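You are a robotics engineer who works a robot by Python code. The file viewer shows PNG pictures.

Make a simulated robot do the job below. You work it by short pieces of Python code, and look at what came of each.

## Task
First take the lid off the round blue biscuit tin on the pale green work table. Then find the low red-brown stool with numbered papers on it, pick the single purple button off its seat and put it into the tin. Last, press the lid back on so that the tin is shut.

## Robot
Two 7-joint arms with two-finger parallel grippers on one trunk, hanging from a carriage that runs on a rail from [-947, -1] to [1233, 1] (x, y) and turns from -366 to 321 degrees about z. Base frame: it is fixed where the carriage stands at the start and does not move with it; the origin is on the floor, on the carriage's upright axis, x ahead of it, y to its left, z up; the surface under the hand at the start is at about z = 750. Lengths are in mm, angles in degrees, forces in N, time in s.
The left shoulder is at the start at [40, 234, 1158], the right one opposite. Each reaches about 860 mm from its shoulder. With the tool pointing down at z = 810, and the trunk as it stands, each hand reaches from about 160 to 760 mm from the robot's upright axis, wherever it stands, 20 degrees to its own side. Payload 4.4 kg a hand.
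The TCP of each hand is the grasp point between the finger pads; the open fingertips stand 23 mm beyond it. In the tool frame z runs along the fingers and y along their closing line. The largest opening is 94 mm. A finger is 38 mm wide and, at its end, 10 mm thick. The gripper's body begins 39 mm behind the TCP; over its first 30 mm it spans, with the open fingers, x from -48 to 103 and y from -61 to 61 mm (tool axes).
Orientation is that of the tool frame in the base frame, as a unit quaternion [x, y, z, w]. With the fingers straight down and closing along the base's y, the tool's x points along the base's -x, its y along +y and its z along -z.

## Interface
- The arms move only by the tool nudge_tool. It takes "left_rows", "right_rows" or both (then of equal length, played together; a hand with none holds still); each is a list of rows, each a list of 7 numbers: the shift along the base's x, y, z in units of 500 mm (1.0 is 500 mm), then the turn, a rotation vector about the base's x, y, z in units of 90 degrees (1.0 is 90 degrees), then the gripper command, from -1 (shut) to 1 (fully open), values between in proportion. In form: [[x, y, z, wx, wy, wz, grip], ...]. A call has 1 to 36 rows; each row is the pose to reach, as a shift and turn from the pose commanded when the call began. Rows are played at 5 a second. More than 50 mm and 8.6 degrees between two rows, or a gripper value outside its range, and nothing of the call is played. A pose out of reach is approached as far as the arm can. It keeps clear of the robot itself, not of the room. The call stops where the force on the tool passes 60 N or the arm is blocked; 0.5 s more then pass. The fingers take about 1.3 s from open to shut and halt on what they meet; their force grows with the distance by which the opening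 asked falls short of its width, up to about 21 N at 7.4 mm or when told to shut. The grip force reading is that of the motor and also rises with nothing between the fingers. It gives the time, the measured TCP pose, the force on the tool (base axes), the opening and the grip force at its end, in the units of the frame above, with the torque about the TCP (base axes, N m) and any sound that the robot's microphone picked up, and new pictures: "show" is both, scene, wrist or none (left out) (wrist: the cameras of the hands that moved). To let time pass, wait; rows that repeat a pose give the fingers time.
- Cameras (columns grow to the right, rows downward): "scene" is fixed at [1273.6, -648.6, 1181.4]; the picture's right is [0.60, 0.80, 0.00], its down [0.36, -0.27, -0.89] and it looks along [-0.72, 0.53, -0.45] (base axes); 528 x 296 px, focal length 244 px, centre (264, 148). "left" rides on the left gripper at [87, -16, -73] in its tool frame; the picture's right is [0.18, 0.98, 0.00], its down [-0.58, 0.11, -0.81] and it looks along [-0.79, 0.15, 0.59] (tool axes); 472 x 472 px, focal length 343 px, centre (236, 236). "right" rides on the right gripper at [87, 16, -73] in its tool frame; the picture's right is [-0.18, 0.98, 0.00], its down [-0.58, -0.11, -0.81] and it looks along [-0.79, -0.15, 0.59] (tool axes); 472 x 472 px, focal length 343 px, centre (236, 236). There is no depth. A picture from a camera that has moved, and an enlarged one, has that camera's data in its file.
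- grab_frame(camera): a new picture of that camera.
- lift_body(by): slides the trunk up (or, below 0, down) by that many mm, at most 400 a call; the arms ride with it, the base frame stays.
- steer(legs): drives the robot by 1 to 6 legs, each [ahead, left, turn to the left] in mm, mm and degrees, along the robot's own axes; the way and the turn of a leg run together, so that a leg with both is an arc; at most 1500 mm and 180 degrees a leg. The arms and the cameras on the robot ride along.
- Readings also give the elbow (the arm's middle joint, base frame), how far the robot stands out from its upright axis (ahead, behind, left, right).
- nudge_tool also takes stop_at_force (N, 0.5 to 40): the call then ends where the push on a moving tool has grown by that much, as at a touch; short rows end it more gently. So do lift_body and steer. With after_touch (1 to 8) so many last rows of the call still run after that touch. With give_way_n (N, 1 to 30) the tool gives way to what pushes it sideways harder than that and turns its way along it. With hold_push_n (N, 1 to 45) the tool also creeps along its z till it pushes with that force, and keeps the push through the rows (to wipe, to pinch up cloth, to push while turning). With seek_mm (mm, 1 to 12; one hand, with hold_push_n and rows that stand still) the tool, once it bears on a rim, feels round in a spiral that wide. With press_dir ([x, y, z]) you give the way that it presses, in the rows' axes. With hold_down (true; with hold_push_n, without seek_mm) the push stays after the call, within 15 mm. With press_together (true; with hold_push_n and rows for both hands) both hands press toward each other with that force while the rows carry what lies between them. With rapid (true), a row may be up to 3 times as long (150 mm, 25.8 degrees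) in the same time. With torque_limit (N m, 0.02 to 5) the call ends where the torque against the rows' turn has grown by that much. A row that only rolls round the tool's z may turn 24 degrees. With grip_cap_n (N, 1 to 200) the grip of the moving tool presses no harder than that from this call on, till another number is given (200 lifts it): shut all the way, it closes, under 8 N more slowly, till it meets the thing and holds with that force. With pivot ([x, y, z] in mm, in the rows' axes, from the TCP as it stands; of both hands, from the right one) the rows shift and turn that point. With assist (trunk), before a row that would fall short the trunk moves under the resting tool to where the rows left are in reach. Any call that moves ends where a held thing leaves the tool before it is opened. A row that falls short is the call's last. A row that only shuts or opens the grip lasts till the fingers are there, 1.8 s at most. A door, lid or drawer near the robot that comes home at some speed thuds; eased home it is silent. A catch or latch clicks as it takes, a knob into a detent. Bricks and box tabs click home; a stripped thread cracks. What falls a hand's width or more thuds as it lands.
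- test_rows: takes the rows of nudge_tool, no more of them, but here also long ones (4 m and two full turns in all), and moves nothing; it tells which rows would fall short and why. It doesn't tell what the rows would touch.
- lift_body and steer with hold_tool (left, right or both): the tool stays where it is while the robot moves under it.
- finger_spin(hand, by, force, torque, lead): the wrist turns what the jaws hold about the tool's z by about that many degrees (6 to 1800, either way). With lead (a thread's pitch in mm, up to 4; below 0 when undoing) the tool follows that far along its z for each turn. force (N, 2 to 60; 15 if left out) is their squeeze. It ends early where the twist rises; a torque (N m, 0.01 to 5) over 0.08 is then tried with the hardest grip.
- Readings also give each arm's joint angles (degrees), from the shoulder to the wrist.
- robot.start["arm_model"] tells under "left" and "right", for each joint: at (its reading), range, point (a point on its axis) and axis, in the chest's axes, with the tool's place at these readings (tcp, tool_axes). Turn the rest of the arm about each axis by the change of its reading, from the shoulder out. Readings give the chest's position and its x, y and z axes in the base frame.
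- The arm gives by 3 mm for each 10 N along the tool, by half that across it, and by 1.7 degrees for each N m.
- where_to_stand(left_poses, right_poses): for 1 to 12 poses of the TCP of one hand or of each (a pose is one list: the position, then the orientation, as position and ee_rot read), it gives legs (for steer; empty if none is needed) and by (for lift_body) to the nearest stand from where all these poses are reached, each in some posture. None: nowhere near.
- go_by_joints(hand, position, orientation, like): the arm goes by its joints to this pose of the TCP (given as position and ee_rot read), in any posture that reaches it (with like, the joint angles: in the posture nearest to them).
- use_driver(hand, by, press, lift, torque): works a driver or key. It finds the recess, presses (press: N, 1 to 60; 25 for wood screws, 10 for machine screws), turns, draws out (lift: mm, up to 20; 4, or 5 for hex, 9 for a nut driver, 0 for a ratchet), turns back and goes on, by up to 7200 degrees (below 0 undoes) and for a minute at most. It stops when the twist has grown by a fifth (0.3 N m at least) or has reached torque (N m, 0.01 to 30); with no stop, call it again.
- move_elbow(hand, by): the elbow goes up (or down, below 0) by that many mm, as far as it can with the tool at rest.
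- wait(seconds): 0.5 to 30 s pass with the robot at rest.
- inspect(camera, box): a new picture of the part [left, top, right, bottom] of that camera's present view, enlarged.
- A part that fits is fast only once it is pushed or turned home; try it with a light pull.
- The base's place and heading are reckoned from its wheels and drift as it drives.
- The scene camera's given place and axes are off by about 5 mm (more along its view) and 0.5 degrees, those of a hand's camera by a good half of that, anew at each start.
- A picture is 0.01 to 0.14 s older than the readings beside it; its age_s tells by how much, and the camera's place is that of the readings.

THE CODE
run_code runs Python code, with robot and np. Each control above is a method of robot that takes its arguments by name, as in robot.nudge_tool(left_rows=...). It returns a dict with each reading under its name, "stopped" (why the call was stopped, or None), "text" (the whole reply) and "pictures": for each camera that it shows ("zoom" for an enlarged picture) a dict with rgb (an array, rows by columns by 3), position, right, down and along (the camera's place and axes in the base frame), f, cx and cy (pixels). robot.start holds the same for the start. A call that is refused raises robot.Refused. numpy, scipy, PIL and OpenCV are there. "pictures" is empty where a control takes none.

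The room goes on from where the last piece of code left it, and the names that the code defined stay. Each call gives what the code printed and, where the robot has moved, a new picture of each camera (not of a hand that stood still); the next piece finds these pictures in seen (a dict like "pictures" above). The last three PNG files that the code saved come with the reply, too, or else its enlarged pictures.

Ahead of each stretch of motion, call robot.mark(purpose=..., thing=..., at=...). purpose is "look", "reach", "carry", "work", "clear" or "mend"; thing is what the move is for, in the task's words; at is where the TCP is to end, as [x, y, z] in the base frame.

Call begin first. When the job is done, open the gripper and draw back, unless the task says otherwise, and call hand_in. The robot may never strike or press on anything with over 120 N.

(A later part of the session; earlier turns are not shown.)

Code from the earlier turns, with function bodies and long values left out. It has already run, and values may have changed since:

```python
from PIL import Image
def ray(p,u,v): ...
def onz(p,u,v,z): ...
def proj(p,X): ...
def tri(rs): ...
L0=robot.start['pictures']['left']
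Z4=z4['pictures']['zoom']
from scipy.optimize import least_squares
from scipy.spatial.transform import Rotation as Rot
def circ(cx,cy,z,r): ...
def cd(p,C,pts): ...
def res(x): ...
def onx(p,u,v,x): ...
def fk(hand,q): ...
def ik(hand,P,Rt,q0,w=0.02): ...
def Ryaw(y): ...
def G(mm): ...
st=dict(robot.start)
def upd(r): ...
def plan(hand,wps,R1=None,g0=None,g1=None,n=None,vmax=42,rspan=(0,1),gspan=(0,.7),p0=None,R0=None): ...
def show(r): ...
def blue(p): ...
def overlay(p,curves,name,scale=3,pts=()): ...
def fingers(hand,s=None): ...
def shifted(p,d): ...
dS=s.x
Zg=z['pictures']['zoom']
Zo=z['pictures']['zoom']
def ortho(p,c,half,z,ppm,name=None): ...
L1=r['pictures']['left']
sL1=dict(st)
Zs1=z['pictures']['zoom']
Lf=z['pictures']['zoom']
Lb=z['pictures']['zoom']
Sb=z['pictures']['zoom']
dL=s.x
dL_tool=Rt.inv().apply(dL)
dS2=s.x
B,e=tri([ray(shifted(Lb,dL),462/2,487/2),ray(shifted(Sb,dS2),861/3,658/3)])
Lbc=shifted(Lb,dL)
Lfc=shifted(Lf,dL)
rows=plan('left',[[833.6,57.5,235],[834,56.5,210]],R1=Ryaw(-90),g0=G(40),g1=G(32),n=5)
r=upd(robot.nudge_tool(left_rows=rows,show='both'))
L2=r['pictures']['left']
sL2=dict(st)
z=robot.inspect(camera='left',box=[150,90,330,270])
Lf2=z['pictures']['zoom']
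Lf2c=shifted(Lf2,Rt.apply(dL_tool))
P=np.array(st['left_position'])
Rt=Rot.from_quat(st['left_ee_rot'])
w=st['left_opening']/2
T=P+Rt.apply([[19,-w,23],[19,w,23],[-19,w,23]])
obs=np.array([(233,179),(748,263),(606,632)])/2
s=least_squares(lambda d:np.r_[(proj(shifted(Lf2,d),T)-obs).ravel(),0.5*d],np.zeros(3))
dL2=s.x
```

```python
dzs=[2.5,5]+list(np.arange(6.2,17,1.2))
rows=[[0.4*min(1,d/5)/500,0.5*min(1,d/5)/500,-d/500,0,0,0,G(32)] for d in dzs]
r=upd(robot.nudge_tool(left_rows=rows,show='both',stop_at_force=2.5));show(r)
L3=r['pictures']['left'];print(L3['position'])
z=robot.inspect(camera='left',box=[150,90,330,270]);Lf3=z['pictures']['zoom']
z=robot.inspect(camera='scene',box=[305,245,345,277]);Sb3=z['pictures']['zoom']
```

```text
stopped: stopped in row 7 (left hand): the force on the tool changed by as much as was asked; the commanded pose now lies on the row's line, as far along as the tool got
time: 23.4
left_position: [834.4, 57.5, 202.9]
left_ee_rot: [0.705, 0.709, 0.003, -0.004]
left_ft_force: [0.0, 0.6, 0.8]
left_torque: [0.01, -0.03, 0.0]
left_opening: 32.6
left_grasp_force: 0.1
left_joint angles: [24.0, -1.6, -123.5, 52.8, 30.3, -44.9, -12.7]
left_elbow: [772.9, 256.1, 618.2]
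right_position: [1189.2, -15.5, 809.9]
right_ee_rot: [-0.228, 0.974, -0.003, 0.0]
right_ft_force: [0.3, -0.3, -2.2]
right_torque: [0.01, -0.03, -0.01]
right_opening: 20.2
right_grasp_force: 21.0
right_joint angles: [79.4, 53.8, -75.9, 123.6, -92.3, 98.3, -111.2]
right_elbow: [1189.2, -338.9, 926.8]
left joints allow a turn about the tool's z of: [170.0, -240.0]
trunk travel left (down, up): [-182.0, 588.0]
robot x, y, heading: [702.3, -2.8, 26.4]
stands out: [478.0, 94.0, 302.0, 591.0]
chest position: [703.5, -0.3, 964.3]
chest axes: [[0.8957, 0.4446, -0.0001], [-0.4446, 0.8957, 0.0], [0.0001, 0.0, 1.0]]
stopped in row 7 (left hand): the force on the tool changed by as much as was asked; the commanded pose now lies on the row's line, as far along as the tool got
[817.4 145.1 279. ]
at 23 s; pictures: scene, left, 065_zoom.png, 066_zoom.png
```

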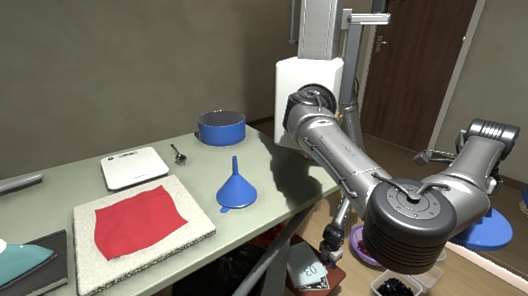

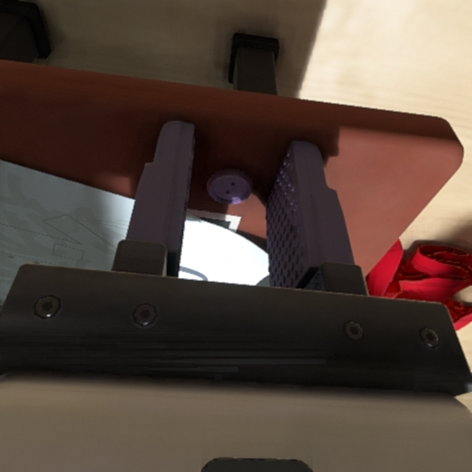

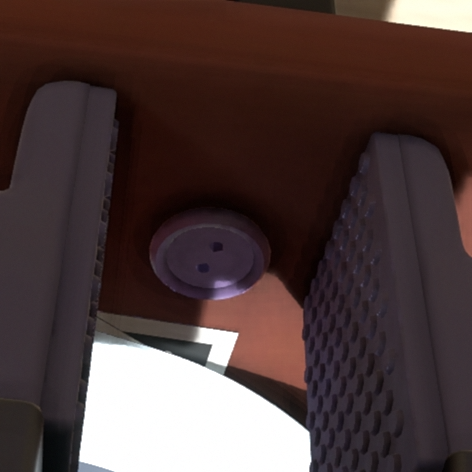

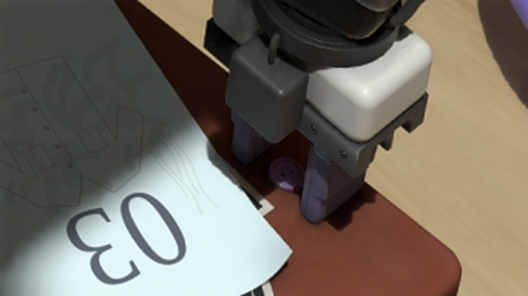

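```python
r=upd(robot.nudge_tool(left_rows=[[0,0,0,0,0,0,-1]],show='both',grip_cap_n=10));show(r)
z=robot.inspect(camera='left',box=[150,90,330,270]);Lf4=z['pictures']['zoom']
```

```text
stopped: None
time: 25.1
left_position: [833.5, 56.5, 203.2]
left_ee_rot: [0.707, 0.707, 0.002, -0.004]
left_ft_force: [-1.0, 0.9, 0.3]
left_mean force: [0.15, -0.01, 0.21]
left_torque: [0.05, 0.05, -0.02]
left_opening: 17.5
left_grasp_force: 10.4
left_joint angles: [23.9, -1.6, -123.5, 52.8, 30.2, -44.9, -12.8]
left_elbow: [772.9, 256.1, 618.2]
right_position: [1189.2, -15.6, 809.9]
right_ee_rot: [-0.228, 0.974, -0.003, 0.0]
right_ft_force: [-0.2, -0.9, -1.0]
right_mean force: [-0.12, 0.1, -1.18]
right_torque: [0.0, 0.0, -0.05]
right_opening: 20.2
right_grasp_force: 21.3
right_joint angles: [79.4, 53.8, -75.9, 123.6, -92.3, 98.3, -111.2]
right_elbow: [1189.2, -338.9, 926.8]
left joints allow a turn about the tool's z of: [170.0, -240.0]
trunk travel left (down, up): [-182.0, 588.0]
robot x, y, heading: [702.3, -2.8, 26.4]
stands out: [478.0, 94.0, 302.0, 591.0]
chest position: [703.5, -0.4, 964.3]
chest axes: [[0.8957, 0.4446, -0.0001], [-0.4446, 0.8957, 0.0], [0.0001, 0.0001, 1.0]]
at 25 s; pictures: scene, left, 069_zoom.png
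```

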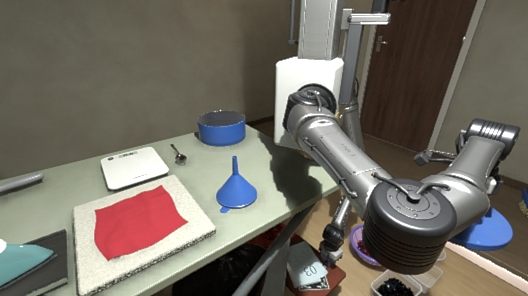

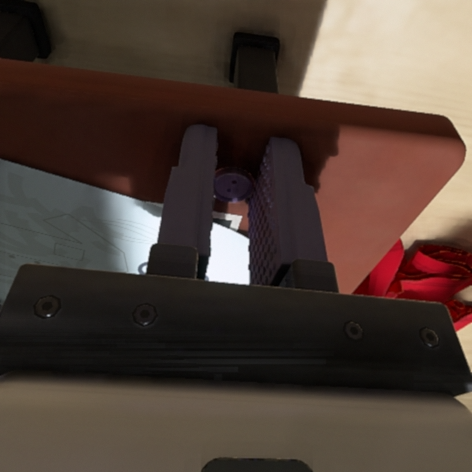

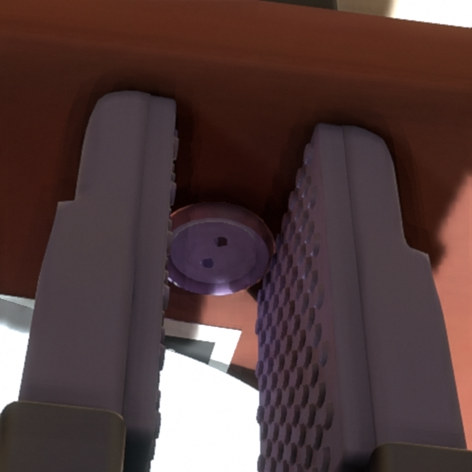

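```python
p0=np.array(st['left_position'])
first=[[0,0,d/500,0,0,0,-1] for d in (3,10,24)]
rest=np.array(plan('left',[[840,72,300],[900,190,540],[990,305,775]],g0=-1,vmax=42,p0=p0+[0,0,24]))
rest=rest[2:];rest[:,2]+=24/500
rows=first+rest.tolist()
print(np.round(np.array(rows)[:,:3]*500+p0))
t=robot.test_rows(left_rows=rows)['text'];print(t);assert 'every row' in t
robot.mark(purpose='carry',thing='purple button',at=[990,305,775])
r=upd(robot.nudge_tool(left_rows=rows,show='both'));show(r)
z=robot.inspect(camera='left',box=[150,90,330,270])
z=robot.inspect(camera='scene',box=[270,230,370,296])
```

```text
[[834.  56. 206.]
 [834.  56. 213.]
 [834.  56. 227.]
 [838.  67. 281.]
 [842.  77. 317.]
 [848.  90. 354.]
 [855. 107. 390.]
 [864. 124. 425.]
 [874. 143. 459.]
 [884. 163. 493.]
 [895. 182. 526.]
 [907. 201. 560.]
 [919. 219. 594.]
 [932. 236. 628.]
 [945. 253. 662.]
 [959. 269. 696.]
 [971. 283. 728.]
 [981. 295. 753.]
 [988. 302. 769.]
 [990. 305. 775.]]
every row is in reach
Traceback (most recent call last):
  File "code24", line 10, in <module>
    r=upd(robot.nudge_tool(left_rows=rows,show='both'));show(r)
          ~~~~~~~~~~~~~~~~^^^^^^^^^^^^^^^^^^^^^^^^^^^^
Refused: row 4 steps farther than a row can; nothing moved
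at 25 s; pictures: scene
```

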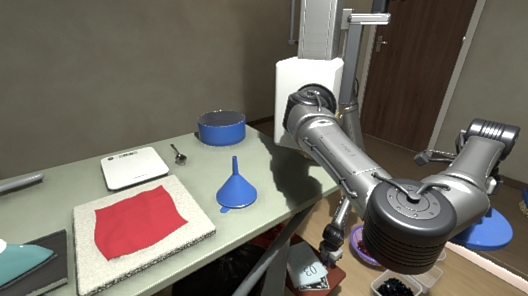

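```python
rows=first+[[1.5/500,4/500,48/500,0,0,0,-1]]+rest.tolist()
print(np.round(np.linalg.norm(np.diff(np.array(rows)[:,:3],axis=0),axis=1)*500))
r=upd(robot.nudge_tool(left_rows=rows,show='both'));show(r)
z=robot.inspect(camera='left',box=[150,90,330,270])
z=robot.inspect(camera='scene',box=[270,230,370,296])
```

```text
[ 7. 14. 24. 31. 37. 40. 40. 40. 40. 40. 40. 40. 40. 40. 40. 40. 37. 30.
 19.  7.]
stopped: None
time: 29.7
left_position: [991.4, 306.6, 773.3]
left_ee_rot: [0.707, 0.707, 0.002, -0.004]
left_ft_force: [-1.2, -0.6, -0.2]
left_torque: [0.01, 0.03, -0.03]
left_opening: 17.4
left_grasp_force: 9.9
left_joint angles: [89.5, 42.6, -95.8, 127.9, 85.7, -85.9, -30.9]
left_elbow: [797.2, 566.5, 962.8]
right_position: [1189.1, -15.4, 809.8]
right_ee_rot: [-0.228, 0.974, -0.003, 0.0]
right_ft_force: [-0.4, 0.1, -1.0]
right_torque: [0.02, 0.0, -0.02]
right_opening: 20.2
right_grasp_force: 20.9
right_joint angles: [78.9, 53.8, -76.2, 123.6, -92.9, 97.8, -111.3]
right_elbow: [1189.7, -338.3, 930.6]
left joints allow a turn about the tool's z of: [140.0, -200.0]
trunk travel left (down, up): [-182.0, 588.0]
robot x, y, heading: [702.3, -2.8, 26.4]
stands out: [478.0, 94.0, 534.0, 591.0]
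chest position: [703.1, 0.4, 972.0]
chest axes: [[0.8957, 0.4446, -0.0001], [-0.4446, 0.8957, 0.0001], [0.0001, -0.0001, 1.0]]
at 30 s; pictures: scene, left, 075_zoom.png, 076_zoom.png
```

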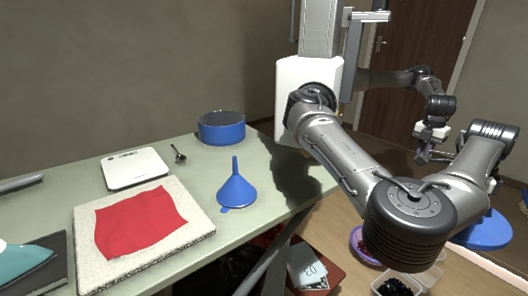

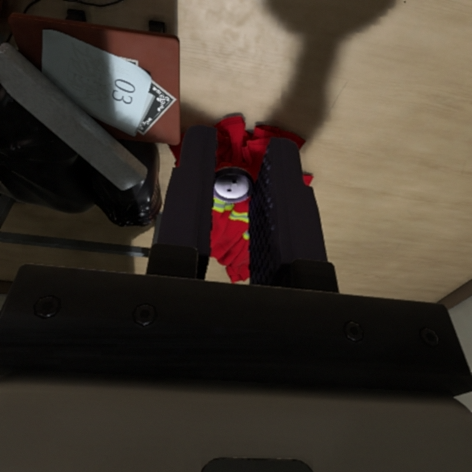

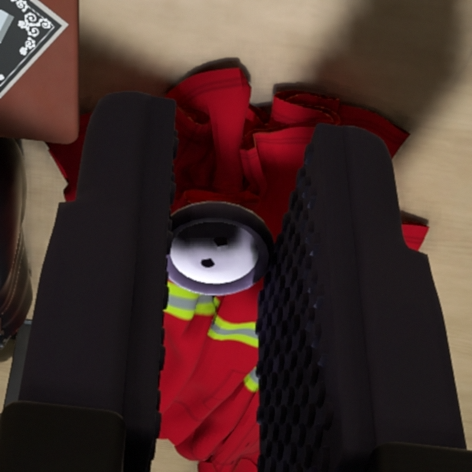

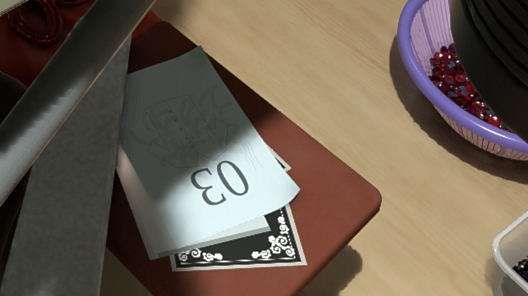

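```python
X,hd=110,-33
Rz=Rot.from_euler('z',hd,degrees=True);C=np.array([X,0,1162.])
for hand,Pz,y0,y1 in (('left',780,-116,-116),('right',863,0,-hd)):
    q=np.array(st[hand+'_joint angles']);p0=fk(hand,q)[0];P1=Rz.inv().apply(np.array([402,-219,Pz])-C)
    for s_ in np.linspace(0,1,15)[1:]:
        q,e=ik(hand,p0+(P1-p0)*s_,Ryaw(y0+(y1-y0)*s_).as_matrix(),q)
    print(hand,'from',np.round(Rz.apply(p0)+C),np.round(q),round(e,2),np.round(Rz.apply(fk(hand,q)[2][3])+C));assert e<1
robot.mark(purpose='carry',thing='purple button',at=[402,-219,780])
r=upd(robot.lift_body(by=190));print(r['stopped'],r['left_position'],r['left_opening'],r['right_position'])
assert r['stopped'] is None
x0,y0,h0=st['robot x, y, heading'];d=X-x0
r=upd(robot.steer(legs=[[d*np.cos(np.radians(h0)),-d*np.sin(np.radians(h0)),0],[0,0,hd-h0]]));show(r)
```

```text
left from [520. -92. 966.] [  70.   13. -106.  107.   65.  -77.  -17.] 0.0 [ 592.   33. 1027.]
right from [ 344. -426. 1002.] [  68.   23.  -91.  119. -112.   92. -117.] 0.0 [ 229. -497. 1028.]
None [990.4, 304.8, 964.1] 17.4 [1189.9, -15.0, 1000.2]
stopped: None
time: 38.8
left_position: [528.9, -86.2, 964.7]
left_ee_rot: [0.963, 0.27, 0.003, -0.001]
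left_ft_force: [-0.4, -0.3, -0.1]
left_torque: [-0.01, 0.03, 0.03]
left_opening: 17.4
left_grasp_force: 10.1
left_joint angles: [89.6, 42.6, -95.6, 128.1, 85.9, -86.0, -30.8]
left_elbow: [651.0, 212.8, 1151.2]
right_position: [357.5, -423.6, 1000.4]
right_ee_rot: [0.278, 0.961, -0.002, -0.001]
right_ft_force: [0.5, 0.3, -1.3]
right_torque: [0.0, 0.0, 0.01]
right_opening: 20.2
right_grasp_force: 21.3
right_joint angles: [79.0, 53.8, -76.0, 123.5, -92.7, 98.0, -111.3]
right_elbow: [78.6, -589.4, 1116.3]
trunk travel left (down, up): [-376.0, 394.0]
robot x, y, heading: [116.5, -0.6, -32.0]
stands out: [478.0, 94.0, 534.0, 591.0]
chest position: [118.3, -0.4, 1158.8]
chest axes: [[0.8449, -0.5349, -0.0002], [0.5349, 0.8449, 0.0004], [-0.0001, -0.0004, 1.0]]
at 39 s; pictures: scene, right, left
```

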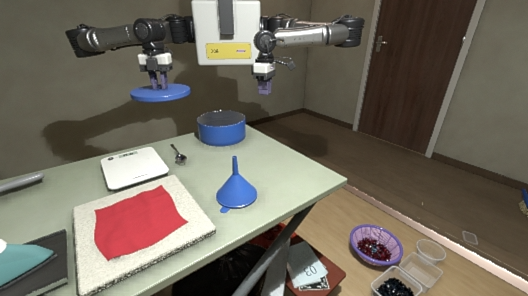

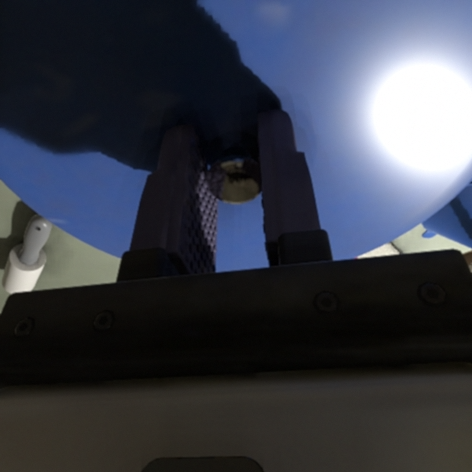

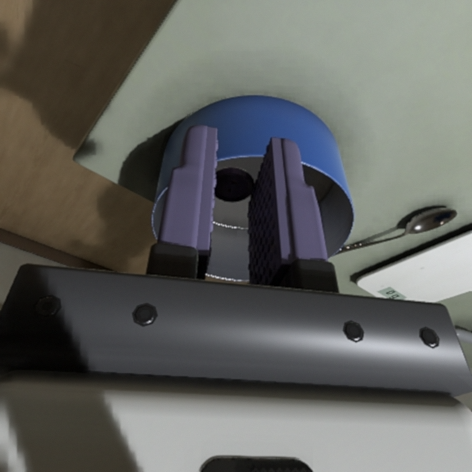

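```python
L5=r['pictures']['left'];s5=dict(st)
z=robot.inspect(camera='left',box=[140,80,370,310]);Lt=z['pictures']['zoom']
def nominal(p,hand,s_,dtool):
    # camera rigid on the tool: given camera pose plus the offset found from the fingers
    Rt=Rot.from_quat(s_[hand+'_ee_rot']);return shifted(p,Rt.apply(dtool))
Rt=Rot.from_quat(st['left_ee_rot']);print(Rt.inv().apply(Lt['position']-np.array(st['left_position'])),dL_tool)
dLt=np.array([0.3,0.8,2.8])
Ltc=nominal(Lt,'left',st,dLt)
overlay(Ltc,[circ(402,-219,834,98),circ(402,-219,750,98)],'t1.png',scale=2)
z=robot.inspect(camera='scene',box=[120,55,290,150]);Sa=z['pictures']['zoom']
overlay(shifted(Sa,dS),fingers('left')+fingers('right'),'t2.png',scale=3)
```

```text
Traceback (most recent call last):
  File "code27", line 2, in <module>
    L5=r['pictures']['left'];s5=dict(st)
       ~~~~~~~~~~~~~^^^^^^^^
KeyError: 'left'
at 39 s; pictures: none, as the robot has not moved
```

```python
L5=seen['left'];s5=dict(st)
z=robot.inspect(camera='left',box=[140,80,370,310]);Lt=z['pictures']['zoom']
def nominal(p,hand,s_,dtool):
    Rt=Rot.from_quat(s_[hand+'_ee_rot']);return shifted(p,Rt.apply(dtool))
Rt=Rot.from_quat(st['left_ee_rot']);print(Rt.inv().apply(Lt['position']-np.array(st['left_position'])),dL_tool)
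dLt=np.array([0.3,0.8,2.8])
Ltc=nominal(Lt,'left',st,dLt)
overlay(Ltc,[circ(402,-219,834,98),circ(402,-219,750,98)],'t1.png',scale=2)
z=robot.inspect(camera='scene',box=[120,55,290,150]);Sa=z['pictures']['zoom']
overlay(shifted(Sa,dS),fingers('left')+fingers('right'),'t2.png',scale=3)
```

```text
[ 85.73697818 -16.25905592 -73.65496367] [1.52674229 0.681303   3.34929943]
at 39 s; pictures: t1.png, t2.png
```

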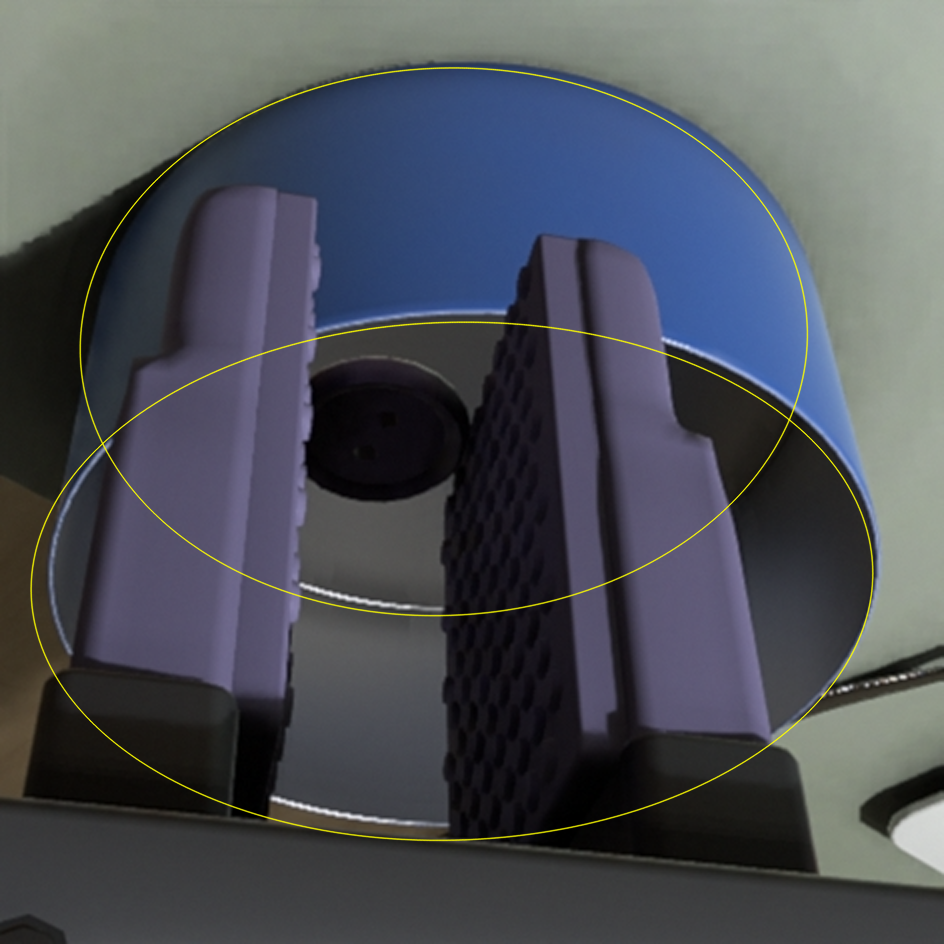

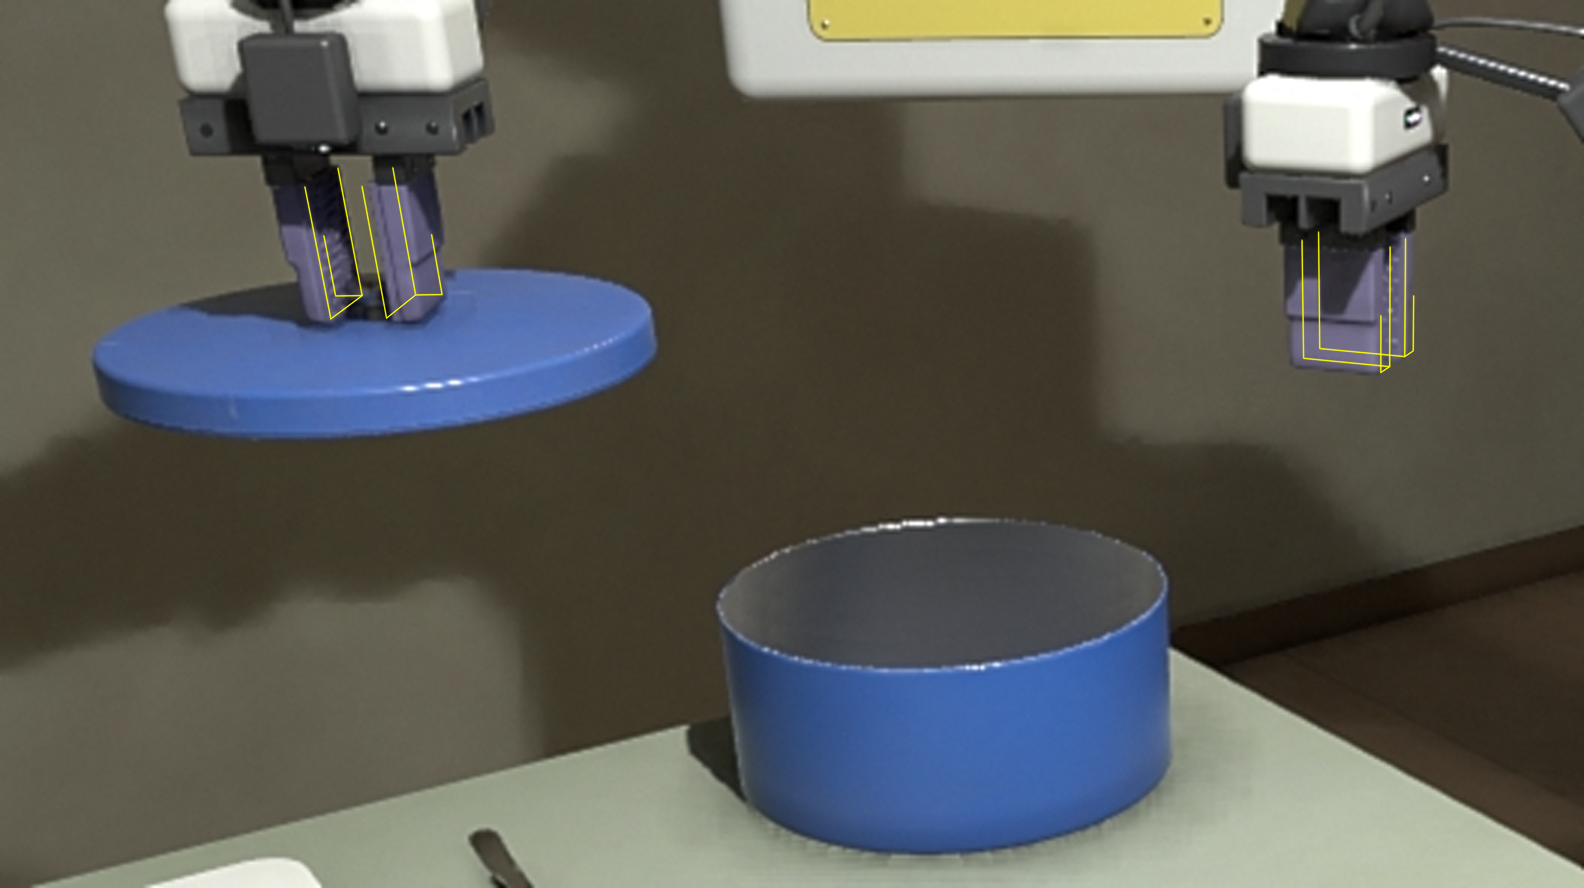

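```python
rim=np.array([(49,575),(65,500),(105,443),(340,323),(420,312),(500,311),(700,353),(790,409),(860,490),(880,565),(860,645),(800,712),(290,803),(440,826),(68,648)])/2
base=np.array([(440,62),(330,77),(550,71),(650,105),(740,166),(220,128)])/2
def res(x):
    return np.r_[[np.linalg.norm(onz(Ltc,u,v,x[3])[:2]-x[:2])-x[2] for u,v in rim],[np.linalg.norm(onz(Ltc,u,v,x[3]-84)[:2]-x[:2])-x[2] for u,v in base]]
s=least_squares(res,[402,-219,98,834]);print(s.x,np.round(s.fun,1));tinL=s.x
c=tinL[:2];xt=Rot.from_quat(st['left_ee_rot']).apply([1,0,0])[:2]
tg=np.r_[c-12*xt,784];print(tg)
rows=plan('left',[[c[0]+40,c[1]+42,925],[tg[0]+5,tg[1]+5,860],tg],g0=-1,vmax=32)
print(np.round(np.array(rows)[:,:3]*500+st['left_position']))
t=robot.test_rows(left_rows=rows)['text'];print(t);assert 'every row' in t and np.linalg.norm(c-[402,-219])<10
robot.mark(purpose='carry',thing='purple button',at=[float(v) for v in tg])
r=upd(robot.nudge_tool(left_rows=rows,show='both'));show(r)
if r['stopped'] is None and abs(r['left_ft_force'][2])<3:
    robot.mark(purpose='clear',thing='purple button',at=[float(v) for v in tg])
    r=upd(robot.nudge_tool(left_rows=[[0,0,0,0,0,0,G(40)]],show='both'));show(r)
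```

```text
[ 403.27382043 -221.51961541   97.44687294  828.99755379] [ 0.1  0.6  0.6  0.4  0.1 -0.2 -0.5 -1.2 -0.4  0.7  1.7  0.7 -1.6  0.2
 -0.7 -0.1  0.9 -0.6 -0.9 -0.6  0.9]
[ 393.02314836 -227.75804289  784.        ]
[[ 524.  -92.  963.]
 [ 510. -108.  959.]
 [ 490. -129.  952.]
 [ 471. -151.  943.]
 [ 451. -171.  931.]
 [ 433. -190.  915.]
 [ 416. -206.  896.]
 [ 402. -219.  872.]
 [ 394. -226.  843.]
 [ 392. -228.  814.]
 [ 393. -228.  792.]
 [ 393. -228.  784.]]
every row is in reach
stopped: None
time: 41.6
left_position: [393.8, -229.4, 782.8]
left_ee_rot: [0.963, 0.269, 0.003, -0.002]
left_ft_force: [0.7, -0.1, -0.5]
left_torque: [0.02, 0.0, 0.0]
left_opening: 17.4
left_grasp_force: 10.3
left_joint angles: [72.0, 9.3, -106.8, 106.3, 66.8, -77.6, -14.0]
left_elbow: [594.6, 13.5, 1029.6]
right_position: [357.2, -424.1, 1000.5]
right_ee_rot: [0.278, 0.961, -0.002, -0.001]
right_ft_force: [-0.4, -0.1, -0.9]
right_torque: [0.01, 0.01, -0.01]
right_opening: 20.2
right_grasp_force: 21.1
right_joint angles: [79.4, 53.8, -75.8, 123.5, -92.2, 98.4, -111.2]
right_elbow: [82.0, -585.5, 1117.9]
left joints allow a turn about the tool's z of: [160.0, -220.0]
trunk travel left (down, up): [-376.0, 394.0]
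robot x, y, heading: [116.5, -0.6, -32.1]
stands out: [478.0, 94.0, 332.0, 591.0]
chest position: [118.6, -0.6, 1154.1]
chest axes: [[0.8447, -0.5352, -0.0001], [0.5352, 0.8447, 0.0001], [0.0, -0.0001, 1.0]]
stopped: None
time: 42.6
left_position: [393.6, -229.9, 783.2]
left_ee_rot: [0.963, 0.271, 0.004, -0.001]
left_ft_force: [-0.1, -0.7, -0.9]
left_mean force: [0.13, 0.19, 0.29]
left_torque: [0.05, 0.01, 0.0]
left_opening: 40.2
left_grasp_force: 0.1
left_joint angles: [72.0, 9.3, -106.7, 106.2, 66.8, -77.6, -14.1]
left_elbow: [592.7, 15.3, 1032.0]
right_position: [357.2, -424.1, 1000.6]
right_ee_rot: [0.278, 0.961, -0.002, -0.001]
right_ft_force: [0.3, 0.8, -1.6]
right_mean force: [0.24, 0.07, -1.16]
right_torque: [0.04, 0.0, 0.01]
right_opening: 20.2
right_grasp_force: 21.3
right_joint angles: [79.4, 53.8, -75.8, 123.5, -92.2, 98.4, -111.2]
right_elbow: [82.0, -585.5, 1117.9]
left joints allow a turn about the tool's z of: [160.0, -210.0]
trunk travel left (down, up): [-371.0, 399.0]
robot x, y, heading: [116.5, -0.6, -32.1]
stands out: [478.0, 94.0, 332.0, 591.0]
chest position: [118.6, -0.6, 1154.1]
chest axes: [[0.8447, -0.5352, -0.0001], [0.5352, 0.8447, 0.0], [0.0, -0.0001, 1.0]]
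at 43 s; pictures: scene, left
```

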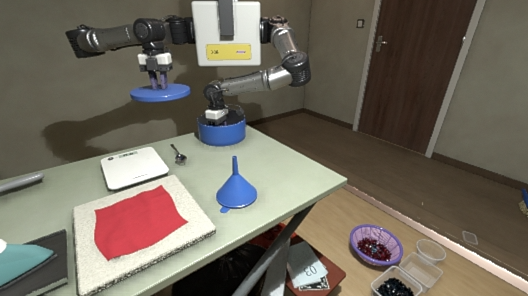

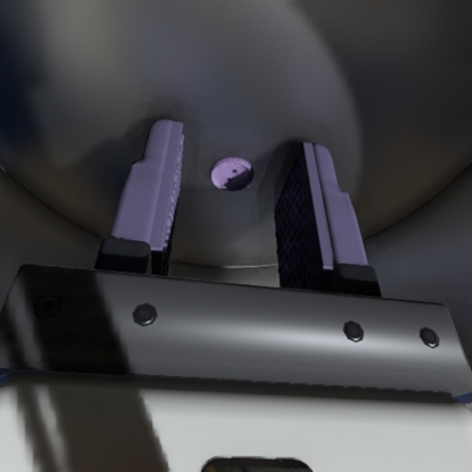

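```python
lr=plan('left',[[399,-224,870],[460,-165,955],[570,-75,1010]],g0=G(40),g1=1,gspan=(.3,1),vmax=40)
rr=plan('right',[[384,-305,965],[401,-229,916],[403,-221,888]],R1=Ryaw(0),g0=-1,vmax=30,rspan=(0,.95))
delay=5;n=max(len(lr),len(rr)+delay)
lr2=lr+[lr[-1]]*(n-len(lr));rr2=[[0,0,0,0,0,0,-1]]*delay+rr;rr2+=[rr2[-1]]*(n-len(rr2))
PL=np.array(lr2)[:,:3]*500+st['left_position'];PR=np.array(rr2)[:,:3]*500+st['right_position']
print(np.round(np.c_[PL,PR,np.linalg.norm((PL-PR)[:,:2],axis=1)]))
t=robot.test_rows(left_rows=lr2,right_rows=rr2)['text'];print(t);assert 'every row' in t
assert np.linalg.norm((PL-PR)[:,:2],axis=1).min()>190
robot.mark(purpose='carry',thing='lid of the blue biscuit tin',at=[403,-221,888])
r=upd(robot.nudge_tool(left_rows=lr2,right_rows=rr2,show='both'));show(r)
z=robot.inspect(camera='scene',box=[190,100,254,148]);Sh=z['pictures']['zoom']
Image.fromarray(Sh['rgb']).resize((1584,888),Image.BICUBIC).save('t1.png')
uv=proj(r['pictures']['left'],[403,-221,820]);print(uv)
z=robot.inspect(camera='left',box=[int(uv[0]-105),int(uv[1]-105),int(uv[0]+105),int(uv[1]+105)]);Lh=z['pictures']['zoom']
Image.fromarray(Lh['rgb']).resize((1416,1416),Image.BICUBIC).save('t2.png')
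```

```text
[[ 393. -230.  793.  357. -424. 1001.  197.]
 [ 393. -230.  819.  357. -424. 1001.  197.]
 [ 396. -227.  854.  357. -424. 1001.  200.]
 [ 405. -218.  888.  357. -424. 1001.  212.]
 [ 422. -201.  916.  357. -424. 1001.  232.]
 [ 442. -181.  940.  359. -417.  999.  250.]
 [ 465. -160.  959.  363. -397.  993.  258.]
 [ 490. -139.  975.  369. -371.  986.  262.]
 [ 517. -117.  989.  375. -345.  978.  269.]
 [ 543.  -96. 1000.  381. -319.  970.  276.]
 [ 563.  -81. 1007.  386. -294.  961.  277.]
 [ 570.  -75. 1010.  392. -269.  951.  263.]
 [ 570.  -75. 1010.  397. -246.  937.  243.]
 [ 570.  -75. 1010.  401. -229.  916.  228.]
 [ 570.  -75. 1010.  403. -223.  896.  223.]
 [ 570.  -75. 1010.  403. -221.  888.  222.]]
every row is in reach
stopped: None
time: 46.1
left_position: [568.5, -73.1, 1009.8]
left_ee_rot: [0.963, 0.269, 0.006, -0.002]
left_ft_force: [0.0, 0.5, 0.5]
left_torque: [0.01, -0.03, 0.03]
left_opening: 91.9
left_grasp_force: 0.0
left_joint angles: [91.5, 47.3, -89.1, 124.7, 91.5, -91.6, -39.0]
left_elbow: [645.1, 245.1, 1165.7]
right_position: [403.7, -219.4, 885.6]
right_ee_rot: [0.0, 1.0, 0.0, -0.003]
right_ft_force: [0.6, 0.2, -1.6]
right_torque: [0.02, 0.01, 0.0]
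right_opening: 20.2
right_grasp_force: 20.7
right_joint angles: [70.0, 24.2, -89.0, 122.7, -109.1, 93.8, -114.6]
right_elbow: [239.7, -504.0, 1038.1]
left joints allow a turn about the tool's z of: [130.0, -210.0]
right joints allow a turn about the tool's z of: [290.0, -60.0]
trunk travel left (down, up): [-371.0, 399.0]
robot x, y, heading: [116.5, -0.5, -32.1]
stands out: [482.0, 94.0, 555.0, 419.0]
chest position: [118.5, -0.3, 1158.7]
chest axes: [[0.8447, -0.5352, -0.0001], [0.5352, 0.8447, 0.0], [0.0001, 0.0, 1.0]]
[235.36997603 213.41137927]
at 46 s; pictures: scene, right, left, t1.png, t2.png
```

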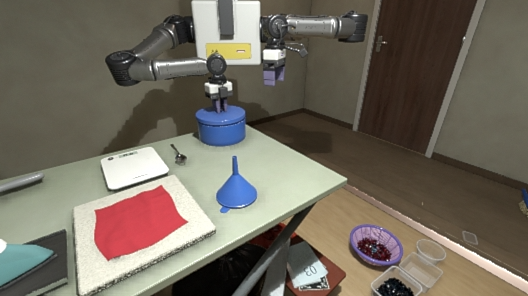

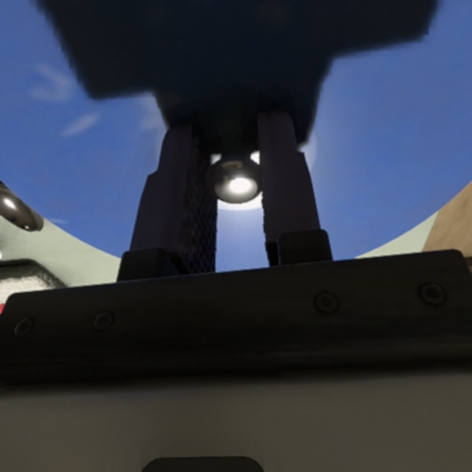

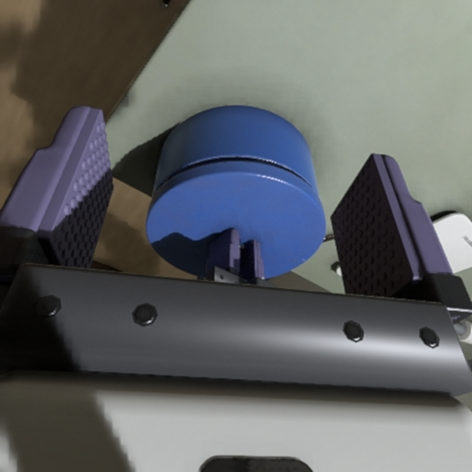

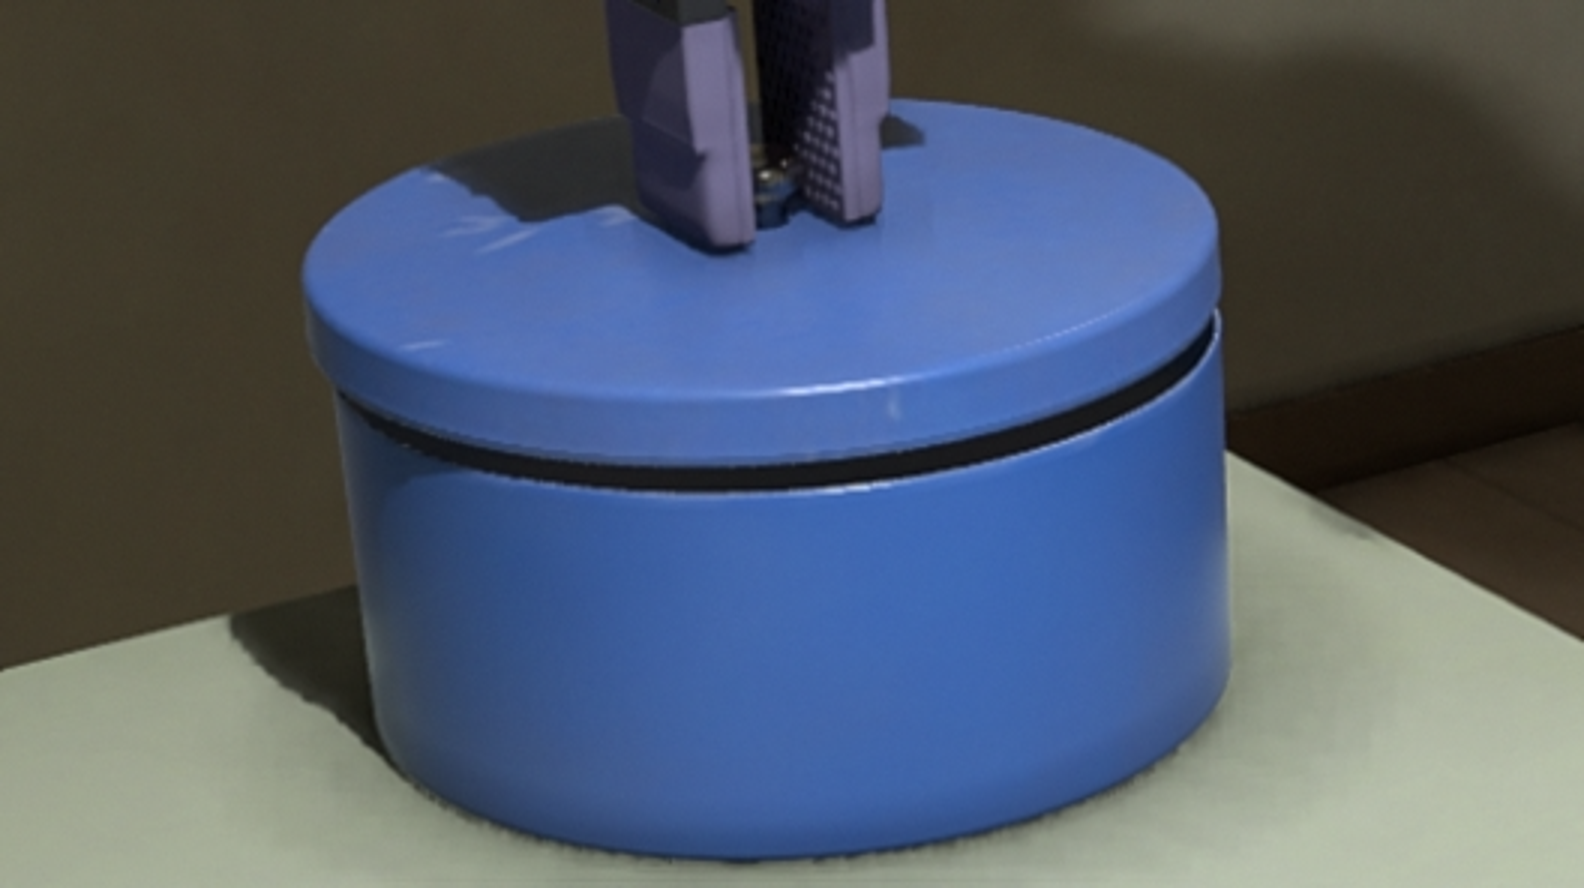

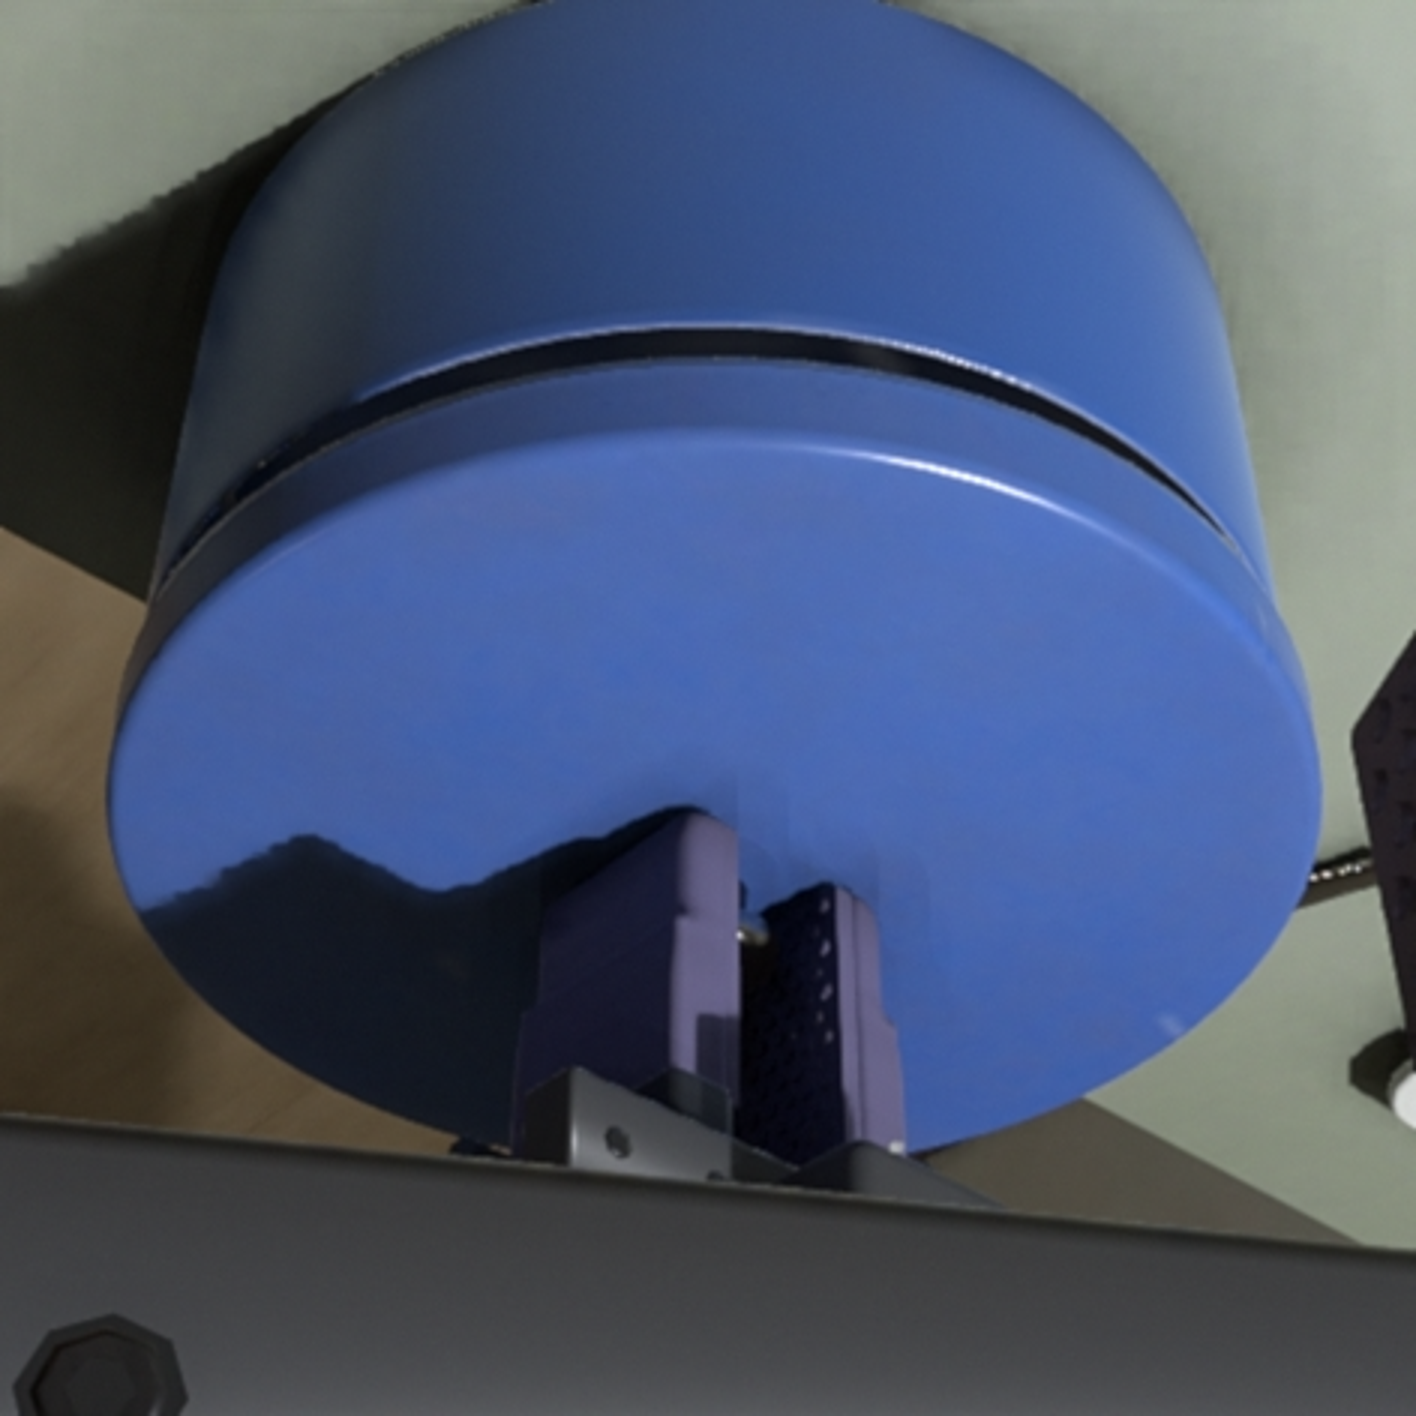

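```python
th=np.linspace(0,2*np.pi,6001)
from scipy.ndimage import map_coordinates, gaussian_filter
def refine(p,C,idx,chan,win=3.0):
    # sub-pixel edge points near the projected circle
    a=p['rgb'].astype(float);a=np.stack([gaussian_filter(a[...,k],.7) for k in range(3)],-1)
    P=proj(p,C);out=[]
    for i in idx:
        t=P[(i+5)%6000]-P[i-5];n=np.array([t[1],-t[0]])/np.linalg.norm(t)
        ss=np.arange(-win,win+.01,.1);Q=P[i]+np.outer(ss,n)-.5
        v=np.stack([map_coordinates(a[...,k],[Q[:,1],Q[:,0]],order=3) for k in range(3)],-1)
        g=np.linalg.norm(np.gradient(v,axis=0),axis=1);j=g.argmax()
        if 2<j<len(ss)-3: out.append(P[i]+ss[j]*n)
    return np.array(out)
def viewidx(p,c,a0,a1,n):
    a=np.degrees(np.arctan2(p['position'][1]-c[1],p['position'][0]-c[0]))
    return [int(((a+d)%360)/360*6000) for d in np.linspace(a0,a1,n)]
def sd(p,c,z,r,pts): return [np.linalg.norm(onz(p,u,v,z)[:2]-c)-r for u,v in pts]
def fitc(p,pts,z,r=None,x0=(400,-219,99)):
    s=least_squares(lambda x:sd(p,x[:2],z,x[2] if r is None else r,pts),x0,loss='soft_l1',f_scale=.3);return s.x,np.std(s.fun)
# scene: seated lid (reference), hovering lid, open rim
for nm,p,c,zz in (('closed',Z4,(397.5,-218.5),835.3),('grasp',Zg,(398,-218),835.3),('hover',Sh,(398.5,-219.5),858)):
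    pts=refine(p,circ(c[0],c[1],zz,99.8),viewidx(p,c,80,280,50),0,4)
    for dz in (-1,0,1):print(nm,zz+dz,len(pts),fitc(p,pts,zz+dz))
rimo=np.array([(314,310),(330,355),(420,402),(560,430),(720,438),(860,433),(1000,407),(1150,353),(1225,297),(1241,260),(1205,203),(1140,171),(1000,137),(850,128),(700,137),(560,159),(400,213),(335,262)])/3
for zz in (833,835): print('rim',zz,fitc(Zo,rimo,zz))
lidS=np.array([(303,280),(330,217),(420,166),(900,98),(1000,108),(1100,132),(1180,175),(1217,230)])/3
lowS=np.array([(340,390),(450,441),(600,463),(720,467),(850,459),(1000,429),(1150,371),(1210,318)])/3
rimS=np.array([(450,461),(600,487),(720,492),(850,489),(1000,459),(1150,400),(1220,325)])/3
lidL=np.array([(107,790),(1322,790),(140,912),(200,982),(350,1092),(480,1143),(920,1153),(1100,1088),(1250,969),(1300,900)])/3
lowL=np.array([(170,572),(240,500),(400,412),(560,371),(720,358),(900,374),(1050,421),(1200,511)])/3
rimL=np.array([(360,397),(550,340),(720,325),(900,340),(1030,385),(1150,460),(1220,525)])/3
baseL=np.array([(245,215),(300,133),(380,70),(500,14),(950,22),(1080,97),(1170,195)])/3
def res(x):
    tx,ty,tz,r,lx,ly,lz,R,h=x[:9];Lc=shifted(Lh,x[9:12])
    return np.r_[sd(Zo,np.array([tx,ty]),tz,r,rimo),sd(Sh,np.array([tx,ty]),tz,r,rimS),sd(Lc,np.array([tx,ty]),tz,r,rimL),sd(Lc,np.array([tx,ty]),751.5,r,baseL),
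      sd(Sh,np.array([lx,ly]),lz,R,lidS),sd(Sh,np.array([lx,ly]),lz-h,R,lowS),sd(Lc,np.array([lx,ly]),lz,R,lidL),sd(Lc,np.array([lx,ly]),lz-h,R,lowL)]
s=least_squares(res,[398,-218,834,98,399,-220,858,100,15,0,0,0],loss='soft_l1',f_scale=.5);print(np.round(s.x,2),np.round(s.fun,1));F=s.x
print('tin - lid',F[:2]-F[4:6],'gap',F[6]-F[8]-F[2])
overlay(Sh,[circ(F[0],F[1],F[2],F[3]),circ(F[4],F[5],F[6],F[7]),circ(F[4],F[5],F[6]-F[8],F[7])],'t1.png',3)
overlay(shifted(Lh,F[9:12]),[circ(F[0],F[1],F[2],F[3]),circ(F[0],F[1],751.5,F[3]),circ(F[4],F[5],F[6],F[7]),circ(F[4],F[5],F[6]-F[8],F[7])],'t2.png',3)
```

```text
closed 834.3 50 (array([ 394.61927919, -217.05320922,  100.07783021]), np.float64(0.2724562623966238))
closed 835.3 50 (array([ 397.1517708 , -218.29652941,   99.78963163]), np.float64(0.27166513939893217))
closed 836.3 50 (array([ 399.68426209, -219.53984946,   99.50143275]), np.float64(0.2708740410008798))
grasp 834.3 48 (array([ 395.30997275, -216.08658594,  100.23388909]), np.float64(2.5916965812553823))
grasp 835.3 48 (array([ 397.84074922, -217.33271548,   99.945181  ]), np.float64(2.584207668814013))
grasp 836.3 48 (array([ 400.37152517, -218.57884517,   99.6564727 ]), np.float64(2.5767187972097116))
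hover 857 48 (array([ 395.79309139, -217.88629833,   99.83442498]), np.float64(2.4165596201265163))
hover 858 48 (array([ 398.49913568, -219.21394849,   99.52681778]), np.float64(2.4091041717612915))
hover 859 48 (array([ 401.20517897, -220.54159812,   99.21920974]), np.float64(2.4016487545751595))
rim 833 (array([ 396.17608164, -216.50311021,   97.92553569]), np.float64(0.7341979175791906))
rim 835 (array([ 401.21251579, -218.98323938,   97.36321868]), np.float64(0.7299324490064969))
[ 4.0524e+02 -2.2086e+02  8.3676e+02  9.6630e+01  4.0449e+02 -2.2271e+02
  8.6058e+02  9.8960e+01  1.6450e+01  1.8500e+00  5.0000e-02  4.6700e+00] [ 0.5  1.7  0.8 -0.5 -0.8  1.2  0.3 -0.1  0.6  1.2  0.7 -0.3 -0.1 -0.6
 -1.3 -0.3  0.5  0.2 -0.4 -1.8 -1.9  0.7 -1.2 -1.4  0.8  0.7 -0.4 -0.5
  0.5  0.  -0.6 -0.  -0.1  0.5 -0.  -0.6 -0.1  0.2  0.7  0.1 -0.3 -0.8
  1.5  1.2 -0.3 -1.9  0.7  0.   0.6 -0.2  0.2  0.7 -0.9 -0.8 -0.1  1.
  0.2 -0.3 -2.2 -1.5 -0.   1.2  0.2 -1.   0.1  1.6  1.2  0.3 -0.4 -0.6
 -0.2 -0.2  0.3]
tin - lid [0.75363686 1.84842691] gap 7.370494370253937
at 46 s; pictures: t1.png, t2.png
```

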